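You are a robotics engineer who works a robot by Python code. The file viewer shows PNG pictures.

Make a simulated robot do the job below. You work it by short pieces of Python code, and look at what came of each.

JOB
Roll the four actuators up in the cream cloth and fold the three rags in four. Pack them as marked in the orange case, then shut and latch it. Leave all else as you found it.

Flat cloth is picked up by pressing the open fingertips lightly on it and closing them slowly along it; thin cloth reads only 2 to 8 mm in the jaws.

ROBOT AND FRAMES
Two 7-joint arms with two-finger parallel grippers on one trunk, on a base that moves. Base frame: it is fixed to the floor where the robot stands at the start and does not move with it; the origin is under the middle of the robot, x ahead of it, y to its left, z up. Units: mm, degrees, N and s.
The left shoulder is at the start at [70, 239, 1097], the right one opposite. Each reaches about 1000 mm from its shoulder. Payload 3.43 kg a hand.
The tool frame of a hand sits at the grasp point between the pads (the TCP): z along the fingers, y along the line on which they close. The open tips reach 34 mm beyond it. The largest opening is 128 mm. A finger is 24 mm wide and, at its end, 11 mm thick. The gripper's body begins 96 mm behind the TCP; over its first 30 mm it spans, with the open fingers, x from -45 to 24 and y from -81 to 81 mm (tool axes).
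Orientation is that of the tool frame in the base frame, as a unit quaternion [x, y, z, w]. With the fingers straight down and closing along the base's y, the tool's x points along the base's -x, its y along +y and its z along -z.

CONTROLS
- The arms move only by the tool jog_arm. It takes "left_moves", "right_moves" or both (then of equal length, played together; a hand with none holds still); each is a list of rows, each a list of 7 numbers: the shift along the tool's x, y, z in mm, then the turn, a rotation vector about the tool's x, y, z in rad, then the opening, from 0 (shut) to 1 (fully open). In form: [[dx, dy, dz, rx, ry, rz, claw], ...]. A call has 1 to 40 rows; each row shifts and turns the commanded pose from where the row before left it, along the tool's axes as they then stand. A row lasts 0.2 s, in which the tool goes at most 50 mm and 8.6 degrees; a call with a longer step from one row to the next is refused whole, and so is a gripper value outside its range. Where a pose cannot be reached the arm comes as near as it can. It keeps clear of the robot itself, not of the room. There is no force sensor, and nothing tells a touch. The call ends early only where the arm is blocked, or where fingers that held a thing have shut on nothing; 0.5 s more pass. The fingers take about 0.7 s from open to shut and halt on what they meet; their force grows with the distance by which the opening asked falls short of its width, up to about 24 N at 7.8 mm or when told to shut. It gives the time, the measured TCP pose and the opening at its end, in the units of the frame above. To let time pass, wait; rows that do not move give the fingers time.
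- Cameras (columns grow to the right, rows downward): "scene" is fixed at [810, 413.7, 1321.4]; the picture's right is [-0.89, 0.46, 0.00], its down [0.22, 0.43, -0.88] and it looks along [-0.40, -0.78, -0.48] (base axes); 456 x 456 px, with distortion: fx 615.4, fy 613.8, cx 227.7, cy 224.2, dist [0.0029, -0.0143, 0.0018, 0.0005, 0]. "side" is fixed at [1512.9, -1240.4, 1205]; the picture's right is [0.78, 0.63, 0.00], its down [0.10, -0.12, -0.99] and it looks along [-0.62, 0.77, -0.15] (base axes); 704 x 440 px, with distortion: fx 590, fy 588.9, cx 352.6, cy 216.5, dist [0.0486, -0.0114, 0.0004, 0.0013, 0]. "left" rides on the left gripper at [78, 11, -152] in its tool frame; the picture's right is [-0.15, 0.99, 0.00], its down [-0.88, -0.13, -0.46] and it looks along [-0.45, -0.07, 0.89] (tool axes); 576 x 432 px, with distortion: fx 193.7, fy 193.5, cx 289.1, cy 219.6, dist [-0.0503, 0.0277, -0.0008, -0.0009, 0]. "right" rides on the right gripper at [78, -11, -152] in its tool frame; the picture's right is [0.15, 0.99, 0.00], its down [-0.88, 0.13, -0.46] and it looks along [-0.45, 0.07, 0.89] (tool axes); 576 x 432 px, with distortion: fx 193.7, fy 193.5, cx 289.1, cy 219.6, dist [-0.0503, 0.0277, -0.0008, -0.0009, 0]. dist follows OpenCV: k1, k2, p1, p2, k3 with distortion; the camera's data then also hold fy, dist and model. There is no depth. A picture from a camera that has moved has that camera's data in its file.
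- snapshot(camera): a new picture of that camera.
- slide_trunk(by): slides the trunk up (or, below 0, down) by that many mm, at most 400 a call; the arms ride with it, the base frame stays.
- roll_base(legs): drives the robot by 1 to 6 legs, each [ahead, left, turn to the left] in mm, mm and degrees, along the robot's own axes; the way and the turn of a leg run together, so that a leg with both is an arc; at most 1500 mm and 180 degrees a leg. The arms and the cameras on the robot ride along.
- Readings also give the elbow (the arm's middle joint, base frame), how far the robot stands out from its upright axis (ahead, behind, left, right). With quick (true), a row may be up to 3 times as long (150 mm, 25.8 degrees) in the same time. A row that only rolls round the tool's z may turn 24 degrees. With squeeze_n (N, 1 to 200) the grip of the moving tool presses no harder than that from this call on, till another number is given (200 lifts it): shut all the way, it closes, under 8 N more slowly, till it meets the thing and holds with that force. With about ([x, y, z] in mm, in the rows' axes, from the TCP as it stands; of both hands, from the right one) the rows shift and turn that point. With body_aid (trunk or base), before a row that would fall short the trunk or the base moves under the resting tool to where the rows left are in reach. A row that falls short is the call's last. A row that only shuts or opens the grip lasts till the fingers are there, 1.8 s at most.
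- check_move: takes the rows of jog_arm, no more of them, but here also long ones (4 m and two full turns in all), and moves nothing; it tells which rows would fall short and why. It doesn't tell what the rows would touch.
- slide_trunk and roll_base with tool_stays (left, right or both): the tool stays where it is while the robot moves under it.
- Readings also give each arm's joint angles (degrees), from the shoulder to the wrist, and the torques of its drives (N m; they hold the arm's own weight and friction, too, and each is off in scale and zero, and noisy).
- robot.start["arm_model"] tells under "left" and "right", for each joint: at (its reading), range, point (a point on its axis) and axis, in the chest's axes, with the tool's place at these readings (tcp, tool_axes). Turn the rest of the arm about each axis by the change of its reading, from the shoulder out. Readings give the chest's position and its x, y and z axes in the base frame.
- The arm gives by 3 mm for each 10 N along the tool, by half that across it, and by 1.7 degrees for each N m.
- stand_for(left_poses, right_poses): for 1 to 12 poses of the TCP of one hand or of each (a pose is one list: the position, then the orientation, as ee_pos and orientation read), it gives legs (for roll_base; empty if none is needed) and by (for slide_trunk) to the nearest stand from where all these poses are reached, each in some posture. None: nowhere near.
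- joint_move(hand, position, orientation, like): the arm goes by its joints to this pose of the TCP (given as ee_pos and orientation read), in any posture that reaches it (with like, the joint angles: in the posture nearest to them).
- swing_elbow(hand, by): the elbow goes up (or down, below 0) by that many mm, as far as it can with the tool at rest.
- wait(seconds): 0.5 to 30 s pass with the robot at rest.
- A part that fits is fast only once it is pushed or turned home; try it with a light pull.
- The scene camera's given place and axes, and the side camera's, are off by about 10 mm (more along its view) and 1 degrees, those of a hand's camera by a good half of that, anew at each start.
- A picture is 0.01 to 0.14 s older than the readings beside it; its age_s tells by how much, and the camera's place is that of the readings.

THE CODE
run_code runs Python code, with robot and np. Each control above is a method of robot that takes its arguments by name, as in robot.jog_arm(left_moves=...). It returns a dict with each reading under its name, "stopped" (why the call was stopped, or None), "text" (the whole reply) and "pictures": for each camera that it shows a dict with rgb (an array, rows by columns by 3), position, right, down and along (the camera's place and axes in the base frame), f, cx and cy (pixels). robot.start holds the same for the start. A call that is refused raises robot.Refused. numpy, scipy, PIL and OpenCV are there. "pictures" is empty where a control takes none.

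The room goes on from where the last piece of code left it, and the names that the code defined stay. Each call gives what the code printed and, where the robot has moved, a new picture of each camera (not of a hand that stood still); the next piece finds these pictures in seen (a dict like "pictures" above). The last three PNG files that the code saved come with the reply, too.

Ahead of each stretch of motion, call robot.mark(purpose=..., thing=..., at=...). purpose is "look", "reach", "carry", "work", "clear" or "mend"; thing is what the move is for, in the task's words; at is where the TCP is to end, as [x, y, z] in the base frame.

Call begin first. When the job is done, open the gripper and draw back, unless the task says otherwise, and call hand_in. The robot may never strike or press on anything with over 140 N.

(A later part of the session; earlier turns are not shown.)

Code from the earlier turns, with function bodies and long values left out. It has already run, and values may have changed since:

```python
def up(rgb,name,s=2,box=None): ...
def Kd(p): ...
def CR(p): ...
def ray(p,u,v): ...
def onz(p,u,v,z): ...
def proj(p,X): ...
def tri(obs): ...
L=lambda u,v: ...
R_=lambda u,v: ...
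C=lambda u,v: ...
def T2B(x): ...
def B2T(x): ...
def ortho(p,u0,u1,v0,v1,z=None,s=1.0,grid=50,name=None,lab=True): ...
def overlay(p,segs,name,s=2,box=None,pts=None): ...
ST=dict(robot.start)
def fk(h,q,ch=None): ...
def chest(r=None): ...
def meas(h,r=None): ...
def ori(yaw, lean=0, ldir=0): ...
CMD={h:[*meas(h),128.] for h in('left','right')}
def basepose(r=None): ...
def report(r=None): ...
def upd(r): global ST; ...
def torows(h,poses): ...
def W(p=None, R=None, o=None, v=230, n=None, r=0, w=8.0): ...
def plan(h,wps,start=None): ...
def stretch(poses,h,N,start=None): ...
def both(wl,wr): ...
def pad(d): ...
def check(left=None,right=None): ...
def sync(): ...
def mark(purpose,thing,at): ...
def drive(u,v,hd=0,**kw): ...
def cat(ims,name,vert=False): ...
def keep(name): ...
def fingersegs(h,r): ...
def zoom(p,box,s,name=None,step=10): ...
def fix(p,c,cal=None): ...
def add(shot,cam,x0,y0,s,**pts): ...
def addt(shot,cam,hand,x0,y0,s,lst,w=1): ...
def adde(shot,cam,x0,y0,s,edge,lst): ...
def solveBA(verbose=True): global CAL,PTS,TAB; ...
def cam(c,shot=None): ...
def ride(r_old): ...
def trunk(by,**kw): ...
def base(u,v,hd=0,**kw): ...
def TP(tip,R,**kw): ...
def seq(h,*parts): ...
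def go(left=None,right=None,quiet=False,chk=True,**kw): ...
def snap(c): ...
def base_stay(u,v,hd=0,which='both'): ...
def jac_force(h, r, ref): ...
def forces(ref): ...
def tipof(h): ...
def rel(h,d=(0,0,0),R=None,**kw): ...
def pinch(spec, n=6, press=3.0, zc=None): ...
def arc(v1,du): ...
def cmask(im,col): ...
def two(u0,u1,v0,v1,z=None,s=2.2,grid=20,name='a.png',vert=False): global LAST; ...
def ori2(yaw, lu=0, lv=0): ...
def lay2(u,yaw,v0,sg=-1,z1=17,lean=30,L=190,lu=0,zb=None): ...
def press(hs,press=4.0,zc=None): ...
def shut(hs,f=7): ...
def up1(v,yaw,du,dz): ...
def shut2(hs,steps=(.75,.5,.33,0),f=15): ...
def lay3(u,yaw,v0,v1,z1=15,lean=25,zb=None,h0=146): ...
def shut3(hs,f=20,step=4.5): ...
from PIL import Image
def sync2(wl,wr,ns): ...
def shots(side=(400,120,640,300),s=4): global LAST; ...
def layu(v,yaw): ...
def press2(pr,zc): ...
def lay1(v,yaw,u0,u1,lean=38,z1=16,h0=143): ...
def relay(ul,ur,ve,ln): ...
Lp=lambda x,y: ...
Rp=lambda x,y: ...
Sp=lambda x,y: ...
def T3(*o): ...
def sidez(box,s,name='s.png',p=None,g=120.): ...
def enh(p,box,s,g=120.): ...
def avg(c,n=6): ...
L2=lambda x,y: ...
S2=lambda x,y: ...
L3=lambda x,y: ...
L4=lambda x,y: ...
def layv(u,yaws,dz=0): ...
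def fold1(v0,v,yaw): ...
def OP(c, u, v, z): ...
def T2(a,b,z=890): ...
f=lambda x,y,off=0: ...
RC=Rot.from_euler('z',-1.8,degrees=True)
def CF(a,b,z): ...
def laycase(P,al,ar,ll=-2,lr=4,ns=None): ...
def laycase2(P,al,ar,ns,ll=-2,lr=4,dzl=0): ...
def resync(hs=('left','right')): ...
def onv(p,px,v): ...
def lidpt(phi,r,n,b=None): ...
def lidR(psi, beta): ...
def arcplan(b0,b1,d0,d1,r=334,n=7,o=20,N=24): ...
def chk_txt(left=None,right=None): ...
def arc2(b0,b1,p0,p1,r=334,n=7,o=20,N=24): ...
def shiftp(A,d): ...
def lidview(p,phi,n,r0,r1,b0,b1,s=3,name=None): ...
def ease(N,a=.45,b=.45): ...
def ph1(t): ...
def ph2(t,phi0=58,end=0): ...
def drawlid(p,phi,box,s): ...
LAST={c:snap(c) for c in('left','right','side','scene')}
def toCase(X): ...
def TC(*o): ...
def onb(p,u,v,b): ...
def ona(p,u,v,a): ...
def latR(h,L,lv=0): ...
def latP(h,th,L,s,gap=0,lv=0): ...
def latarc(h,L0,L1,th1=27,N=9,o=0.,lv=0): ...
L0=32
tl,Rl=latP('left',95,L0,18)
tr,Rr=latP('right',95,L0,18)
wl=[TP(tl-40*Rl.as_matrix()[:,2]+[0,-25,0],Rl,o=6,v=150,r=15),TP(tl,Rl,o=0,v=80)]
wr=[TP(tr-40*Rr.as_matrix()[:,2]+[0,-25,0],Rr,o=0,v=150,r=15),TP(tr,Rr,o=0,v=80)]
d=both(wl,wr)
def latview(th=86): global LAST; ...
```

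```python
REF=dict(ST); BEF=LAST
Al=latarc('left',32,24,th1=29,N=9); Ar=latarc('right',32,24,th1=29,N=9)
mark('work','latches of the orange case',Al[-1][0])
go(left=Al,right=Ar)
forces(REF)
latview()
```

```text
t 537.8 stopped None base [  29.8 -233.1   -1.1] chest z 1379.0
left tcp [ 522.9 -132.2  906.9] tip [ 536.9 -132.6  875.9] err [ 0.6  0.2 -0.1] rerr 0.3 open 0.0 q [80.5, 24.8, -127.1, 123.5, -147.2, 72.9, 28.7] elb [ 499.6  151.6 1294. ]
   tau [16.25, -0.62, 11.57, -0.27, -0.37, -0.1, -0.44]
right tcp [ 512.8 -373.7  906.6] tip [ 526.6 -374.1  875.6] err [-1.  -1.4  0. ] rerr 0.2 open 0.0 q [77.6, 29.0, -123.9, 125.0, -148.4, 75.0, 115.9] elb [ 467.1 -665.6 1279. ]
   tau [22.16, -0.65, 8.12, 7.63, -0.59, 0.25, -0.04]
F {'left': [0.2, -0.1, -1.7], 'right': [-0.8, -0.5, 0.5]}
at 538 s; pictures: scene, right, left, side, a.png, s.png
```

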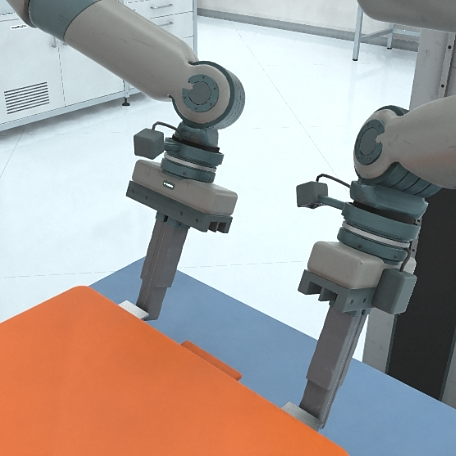

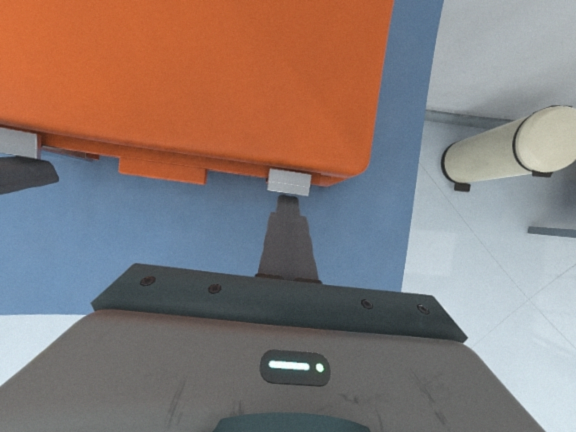

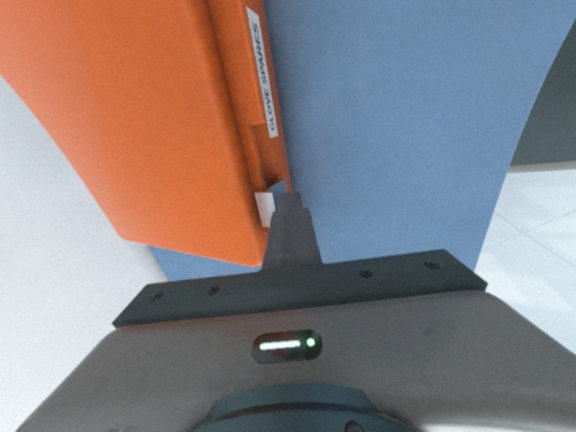

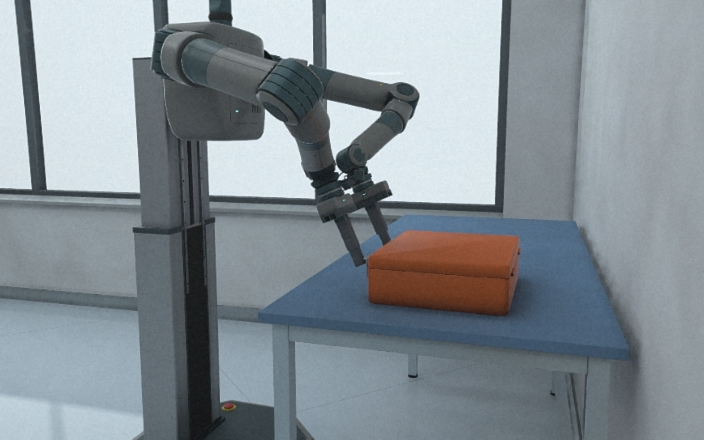

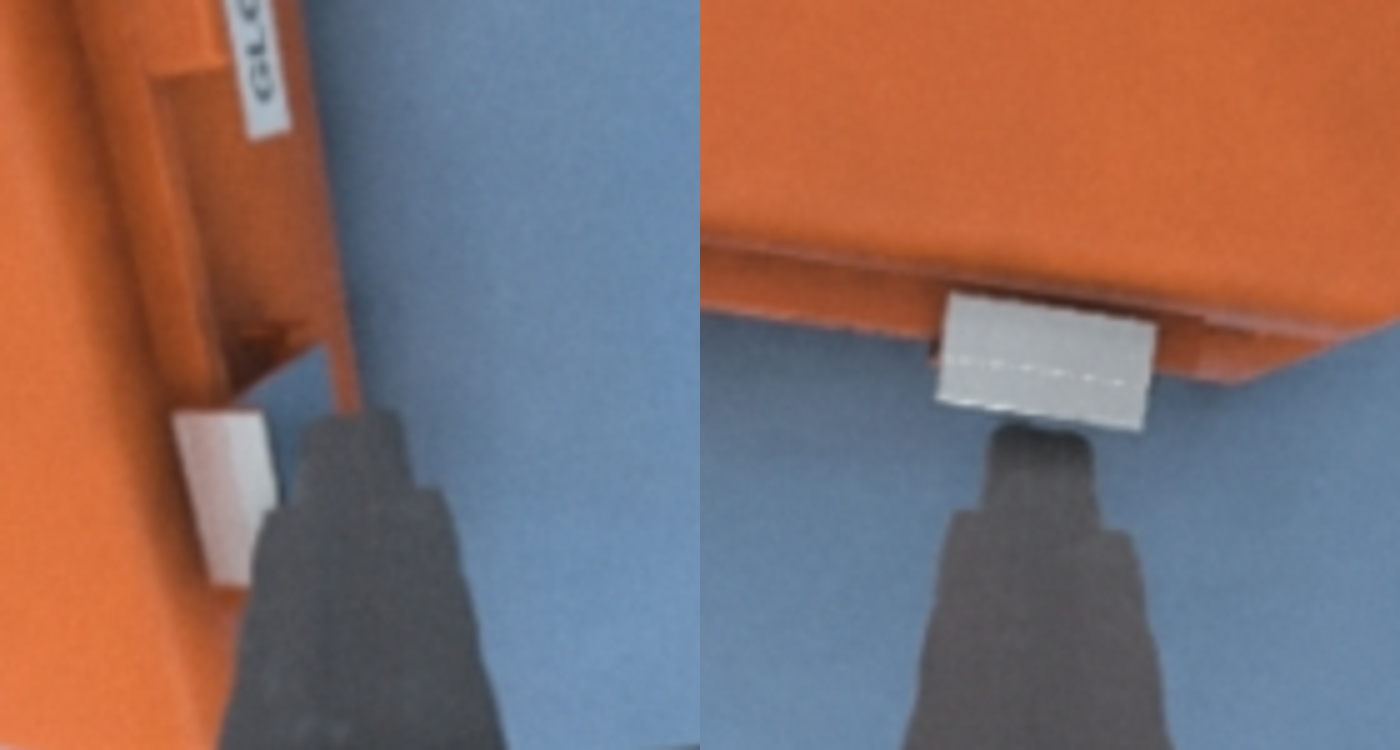

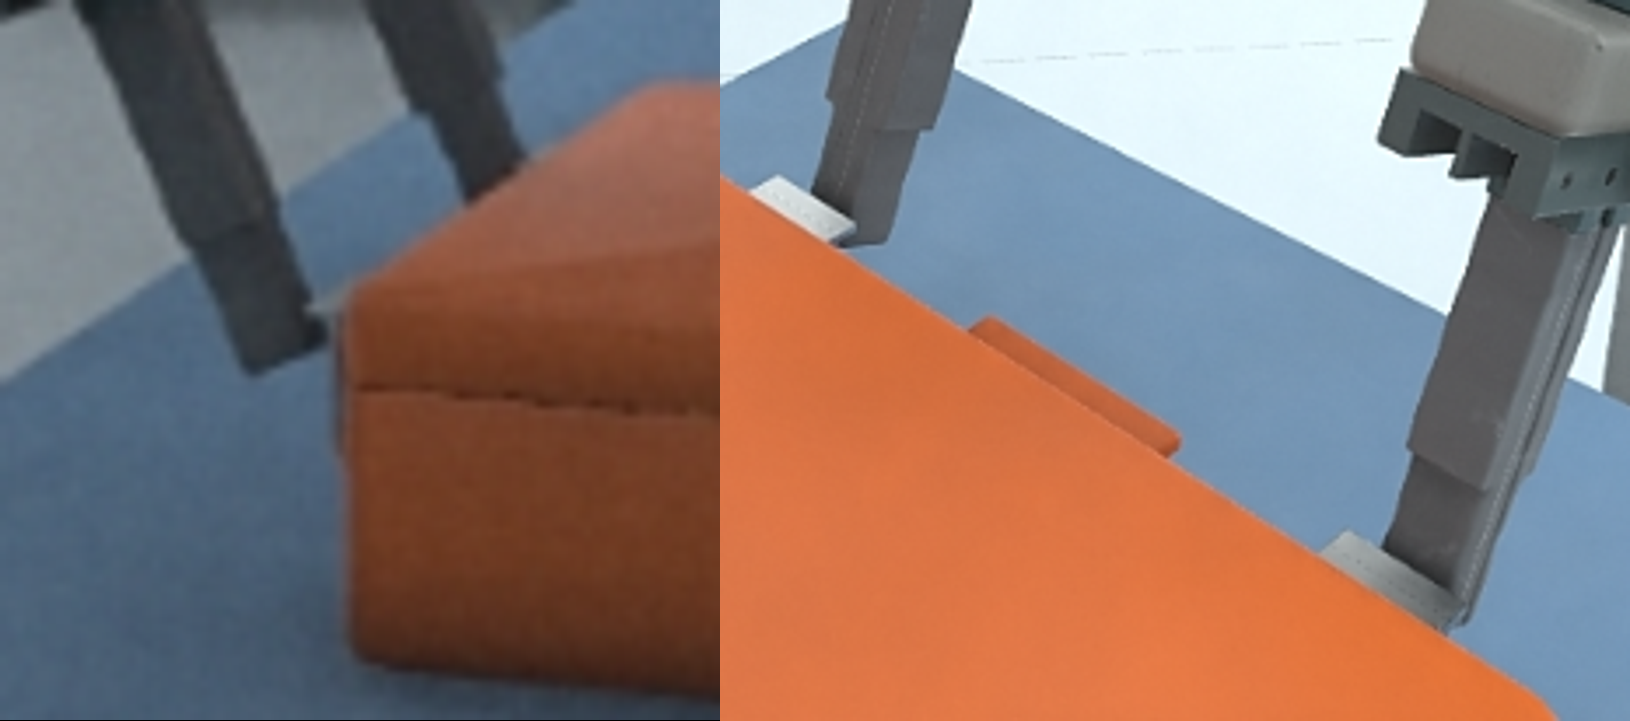

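```python
Lc,Rc,Sc,Cc=[LAST[c] for c in('left','right','side','scene')]
print('R outer lip right',TC((Rc,308.6,196),(Sc,363.5,259)))
print('R outer lip left',TC((Rc,267.4,190),(Cc,110+(857-720)/3.5,250+228/3.5)))
print('R outer lip right2',TC((Rc,308.6,196),(Cc,110+(777-720)/3.5,250+176/3.5)))
for z in (893,896,899):
    print(z,[toCase(B2T(onz(Rc,u-.5,v-.5,z))).round(1) for u,v in[(270,168.6),(311.6,174.6),(267.4,190),(308.6,196)]])
print('L hook',onb(Lc,220+173/5,110+412/5,-157),'L lip',onb(Lc,220+265/5,110+411/5,-157),'L plate bottom',onb(Lc,220+327/5,110+343/5,-157))
print('L lip tri',TC((Lc,220+265/5,110+411/5),(Cc,110+(1346-720)/3.5,250+531/3.5)))
print('lid lip top edge',[toCase(B2T(onz(Rc,u-.5,v-.5,891))).round(1) for u,v in[(220+(800-700)/5,110+322/5),(220+(1190-700)/5,110+377/5)]])
for h in('left','right'): print(h,toCase(meas(h)[0]+34*meas(h)[1].as_matrix()[:,2]).round(1))
cat([zoom(Rc,(0,110,70,180),10),zoom(Lc,(235,160,305,230),10)],'a.png')
```

```text
R outer lip right (array([ 542.1, -397.3,  894.7]), [0.2, 0.2])
R outer lip left (array([ 542.4, -357.3,  894.1]), [0.3, 0.3])
R outer lip right2 (array([ 542.3, -397.2,  895.2]), [0.1, 0.1])
893 [array([ 563.1, -357.3,  893. ]), array([ 563.2, -397.6,  893. ]), array([ 542.7, -357.4,  893. ]), array([ 542.4, -397.5,  893. ])]
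896 [array([ 562.5, -357.5,  896. ]), array([ 562.6, -397.1,  896. ]), array([ 542.4, -357.6,  896. ]), array([ 542.2, -397. ,  896. ])]
899 [array([ 561.9, -357.7,  899. ]), array([ 562.1, -396.7,  899. ]), array([ 542.2, -357.8,  899. ]), array([ 541.9, -396.6,  899. ])]
L hook [ 560.3 -157.   897.1] L lip [ 539.6 -157.   896.4] L plate bottom [ 547.7 -157.   851.9]
L lip tri (array([ 541.1, -157.1,  894.7]), [0.8, 0.8])
lid lip top edge [array([ 554. , -329.6,  891. ]), array([ 554.1, -405.6,  891. ])]
left [ 533.  -136.7  875.9]
right [ 530.4 -378.4  875.6]
at 538 s; pictures: a.png
```

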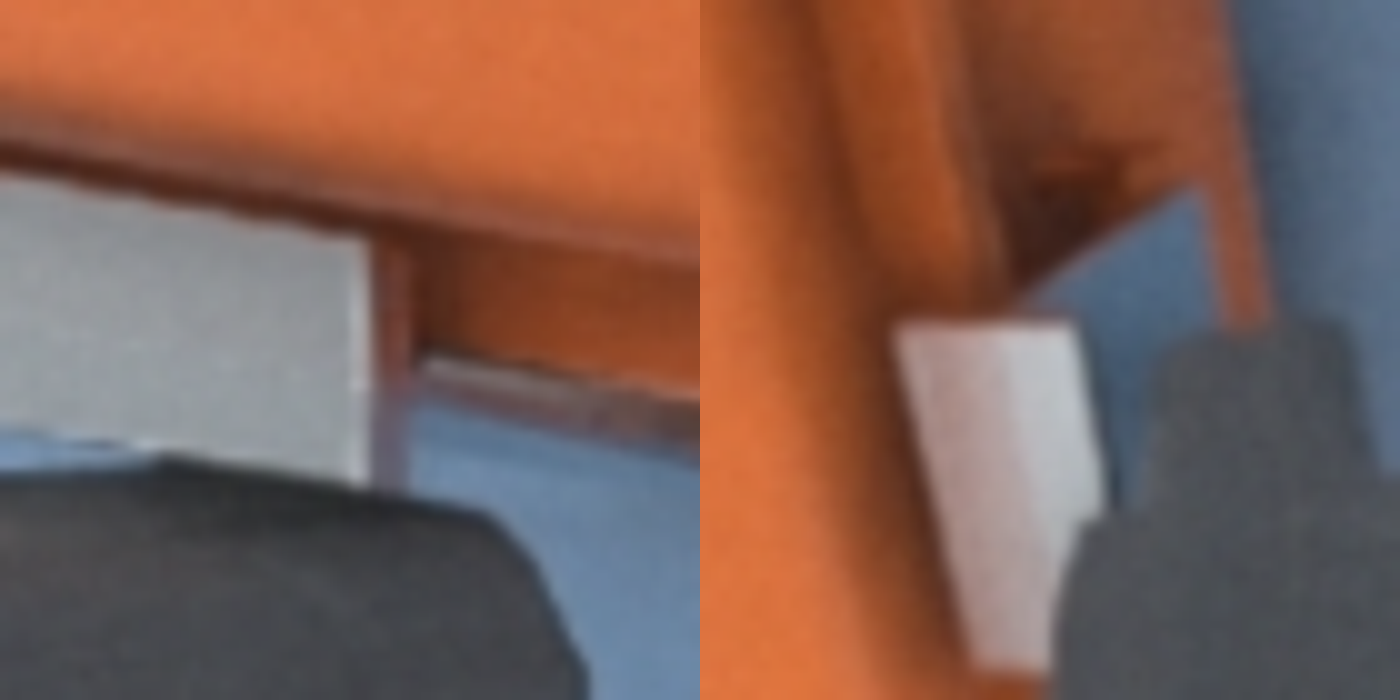

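```python
REF=dict(ST); BEF=LAST
ea=RC.apply([1,0,0])
wl=[TP(tipof('left')+ea*6.5,CMD['left'][1],n=3)]; wr=[TP(tipof('right')+ea*9,CMD['right'][1],n=3)]
mark('work','latches of the orange case',CMD['left'][0]+ea*6.5)
go(**both(wl,wr))
forces(REF)
latview()
cat([zoom(BEF['scene'],(100,285,170,335),8),zoom(LAST['scene'],(100,285,170,335),8),zoom(BEF['scene'],(265,390,335,440),8),zoom(LAST['scene'],(265,390,335,440),8)],'c.png')
```

```text
t 538.9 stopped None base [  29.8 -233.1   -1.1] chest z 1379.0
left tcp [ 528.  -132.   907.1] tip [ 542.  -132.3  876.1] err [-0.7  0.7  0.1] rerr 0.4 open 0.0 q [80.8, 24.9, -126.9, 122.7, -146.6, 72.2, 28.0] elb [ 500.   152.6 1296. ]
   tau [17.19, -1.62, 13.34, -1.28, -0.71, -0.23, -0.45]
right tcp [ 520.1 -374.2  906.1] tip [ 534.  -374.6  875.1] err [-2.7 -1.7 -0.5] rerr 0.1 open 0.0 q [77.9, 29.1, -123.6, 123.8, -147.7, 73.9, 114.8] elb [ 467.6 -666.9 1280. ]
   tau [23.93, 0.14, 9.03, 6.63, -0.86, 0.17, -0.1]
F {'left': [-1.8, 1.4, 0.3], 'right': [-1.9, -0.6, 0.5]}
at 539 s; pictures: scene, right, left, side, a.png, s.png
```

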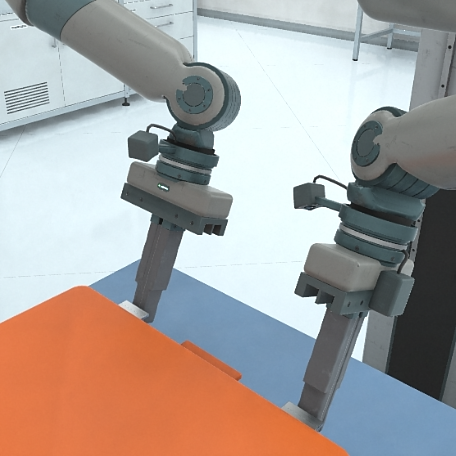

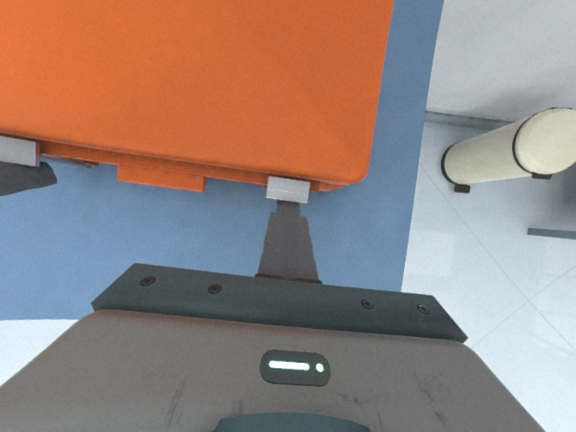

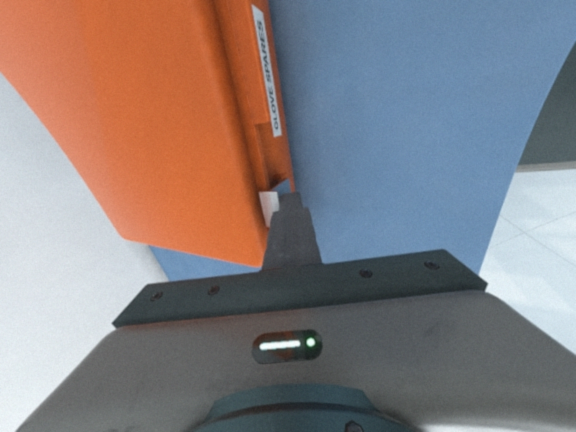

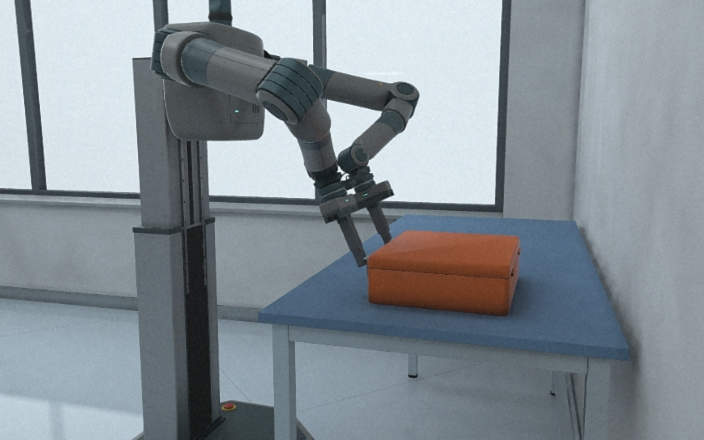

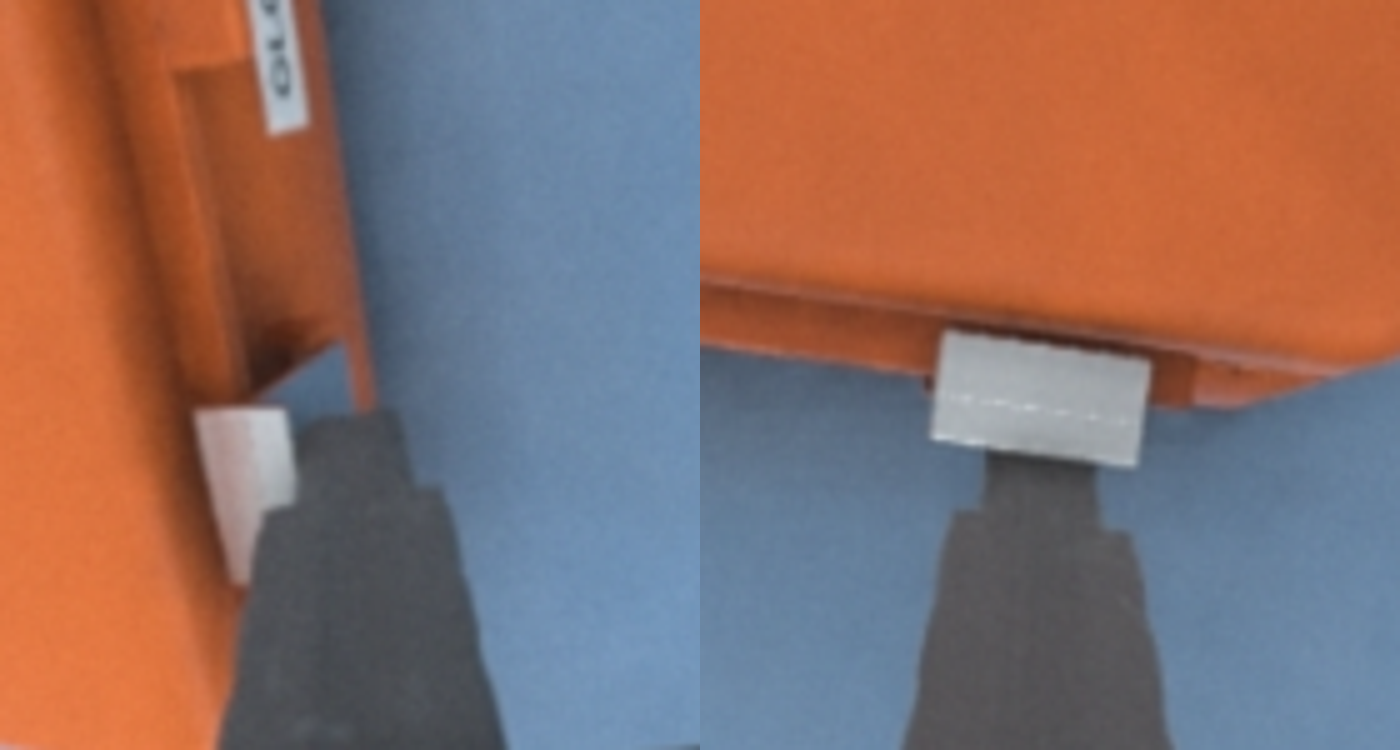

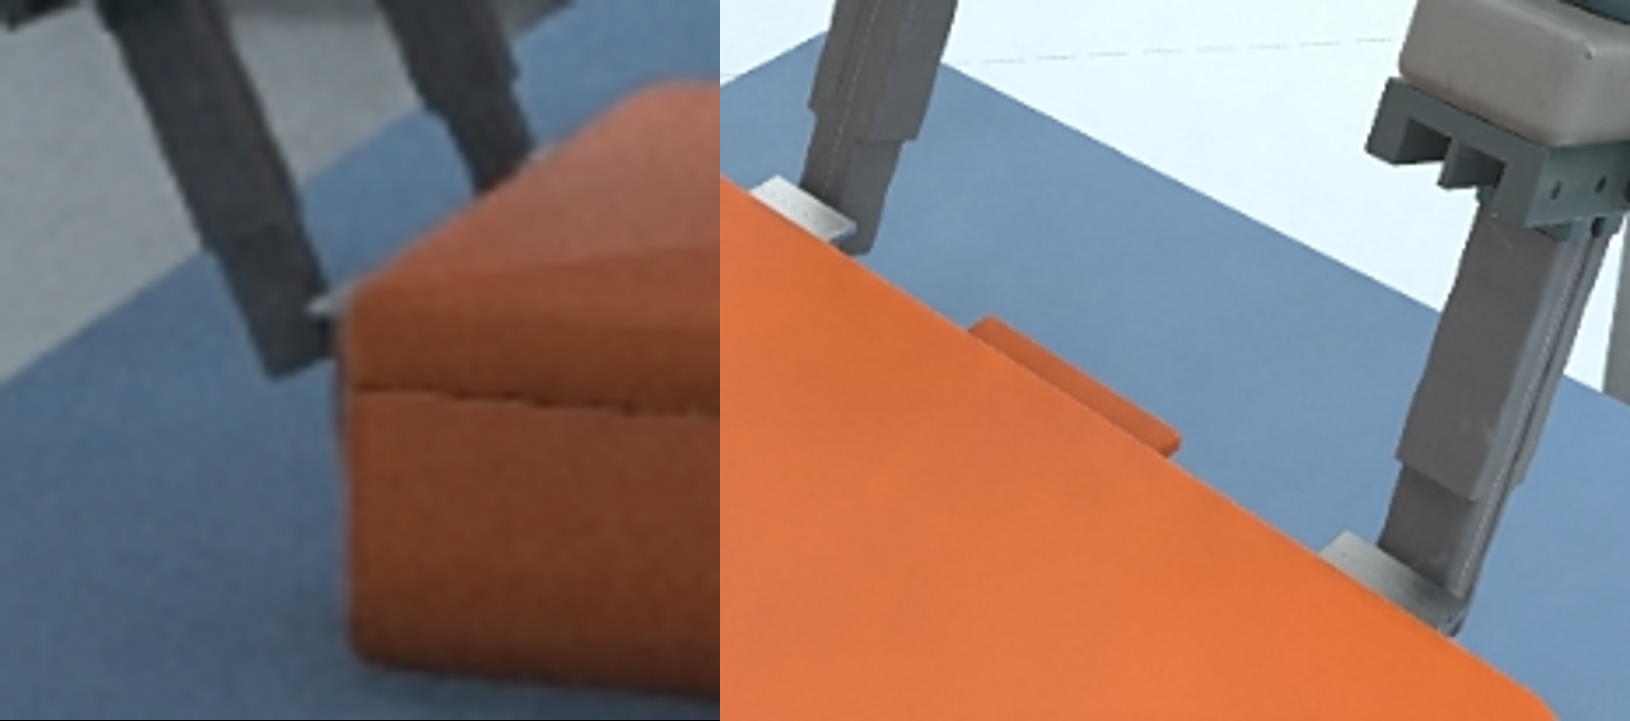

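```python
wl=[TP(tipof('left')-ea*40+[0,0,4],CMD['left'][1],o=0,v=110,r=15),TP((470,-130,925),latR('left',17),o=20,v=170,r=30),TP((450,-125,990),latR('left',8),o=100,v=170)]
wr=[TP(tipof('right')-ea*40+[0,0,4],CMD['right'][1],o=0,v=110,r=15),TP((462,-380,925),latR('right',17),o=20,v=170,r=30),TP((445,-385,990),latR('right',8),o=100,v=170)]
d=both(wl,wr)
mark('clear','orange case',d['left'][-1][0])
go(**d)
LAST={c:avg(c,3) for c in('left','right','side','scene')}
cat([Image.fromarray(LAST[c]['rgb']).resize((864,648),Image.BICUBIC) for c in('left','right')],'a.png')
cat([zoom(LAST['side'],(330,200,540,330),4.5),zoom(LAST['scene'],(80,270,370,456),3.15)],'s.png')
```

```text
t 541.2 stopped None base [  29.8 -233.1   -1.1] chest z 1379.2
left tcp [ 445.2 -124.3 1023.7] tip [ 449.9 -124.5  990. ] err [-0.1  0.5  0. ] rerr 0.1 open 100.3 q [94.2, 28.2, -120.0, 137.5, -117.0, 71.8, 24.0] elb [ 500.3  174.1 1392. ]
   tau [15.09, -2.3, 11.34, -1.89, -0.08, -0.3, -0.5]
right tcp [ 438.7 -386.2 1023.6] tip [ 443.4 -386.4  989.9] err [-1.6 -1.4 -0.1] rerr 0.1 open 99.9 q [91.5, 33.8, -117.4, 139.0, -117.9, 74.8, 111.1] elb [ 463.9 -696.8 1374. ]
   tau [21.81, -1.48, 8.46, 6.18, -0.22, 0.03, -0.08]
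at 541 s; pictures: scene, right, left, side, a.png, s.png
```

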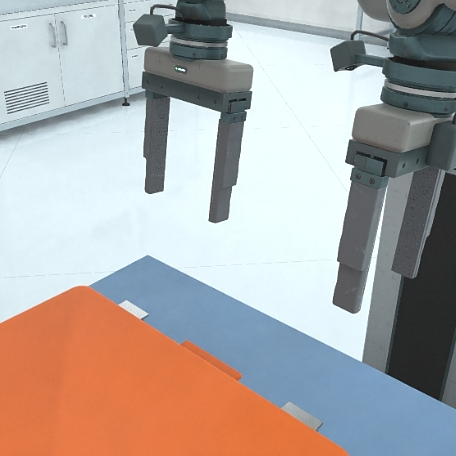

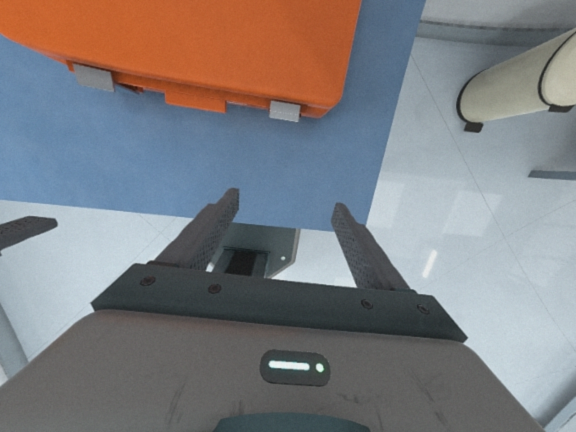

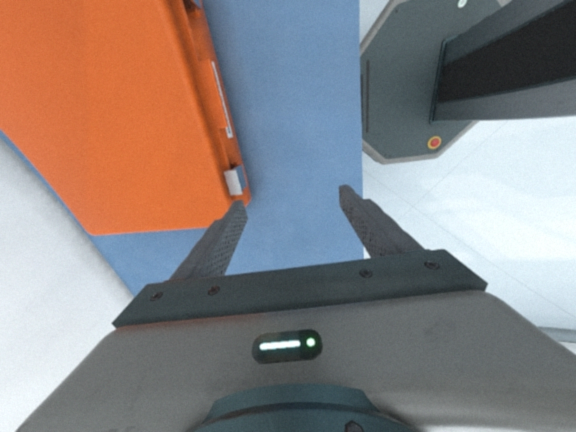

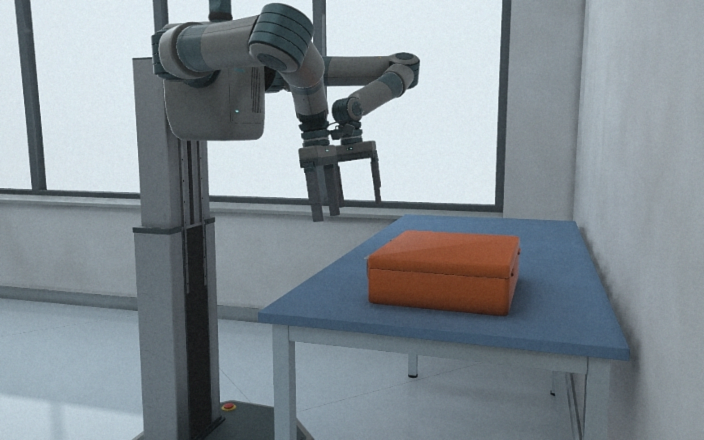

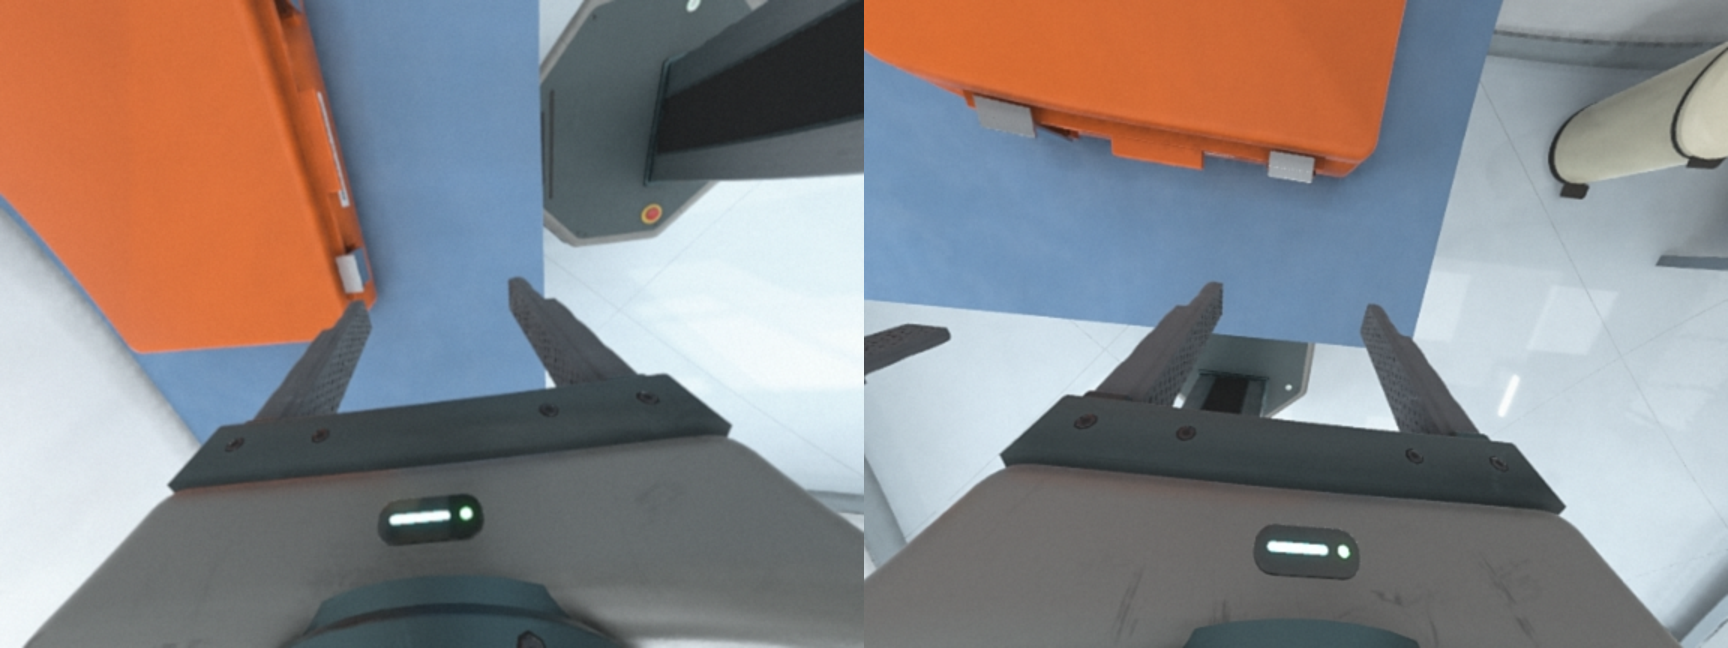

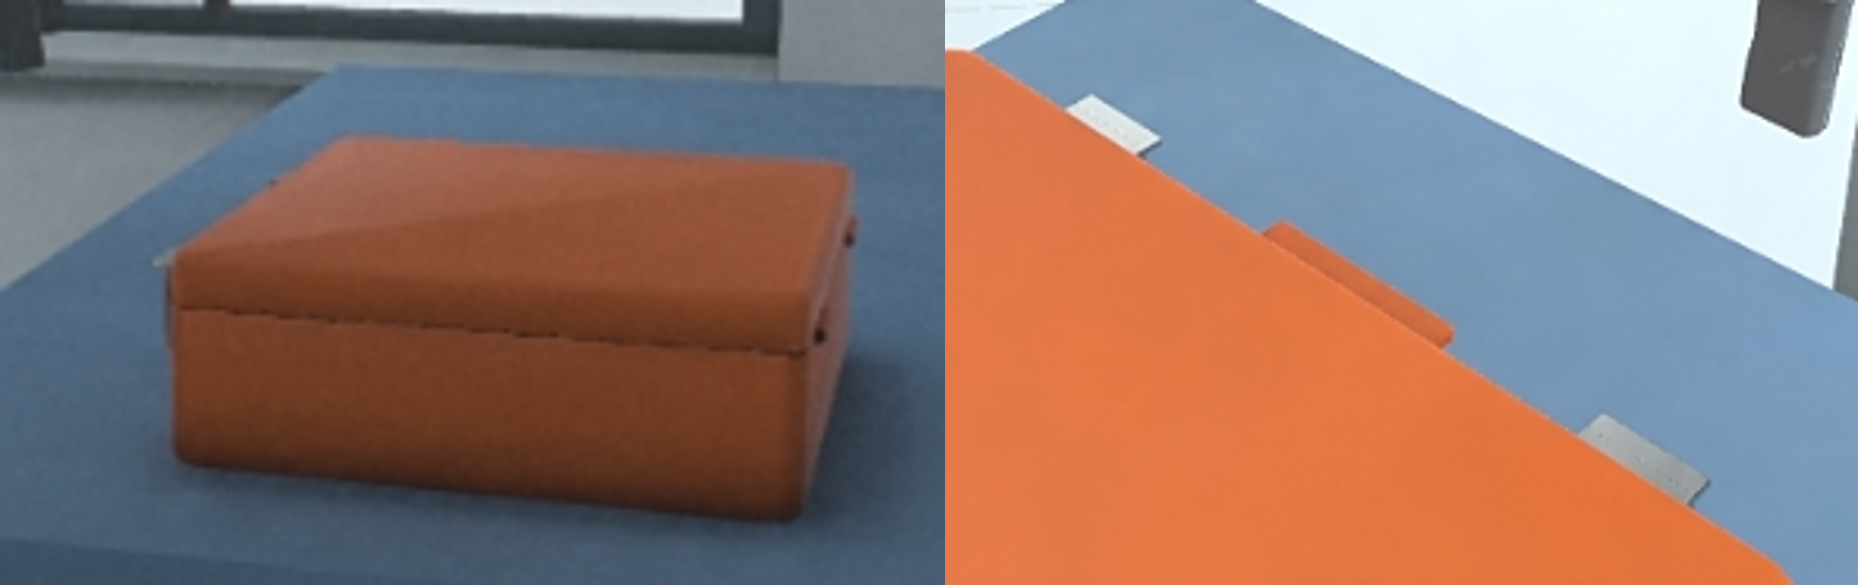

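Request:
hand_in()

```text
Handed in.
```

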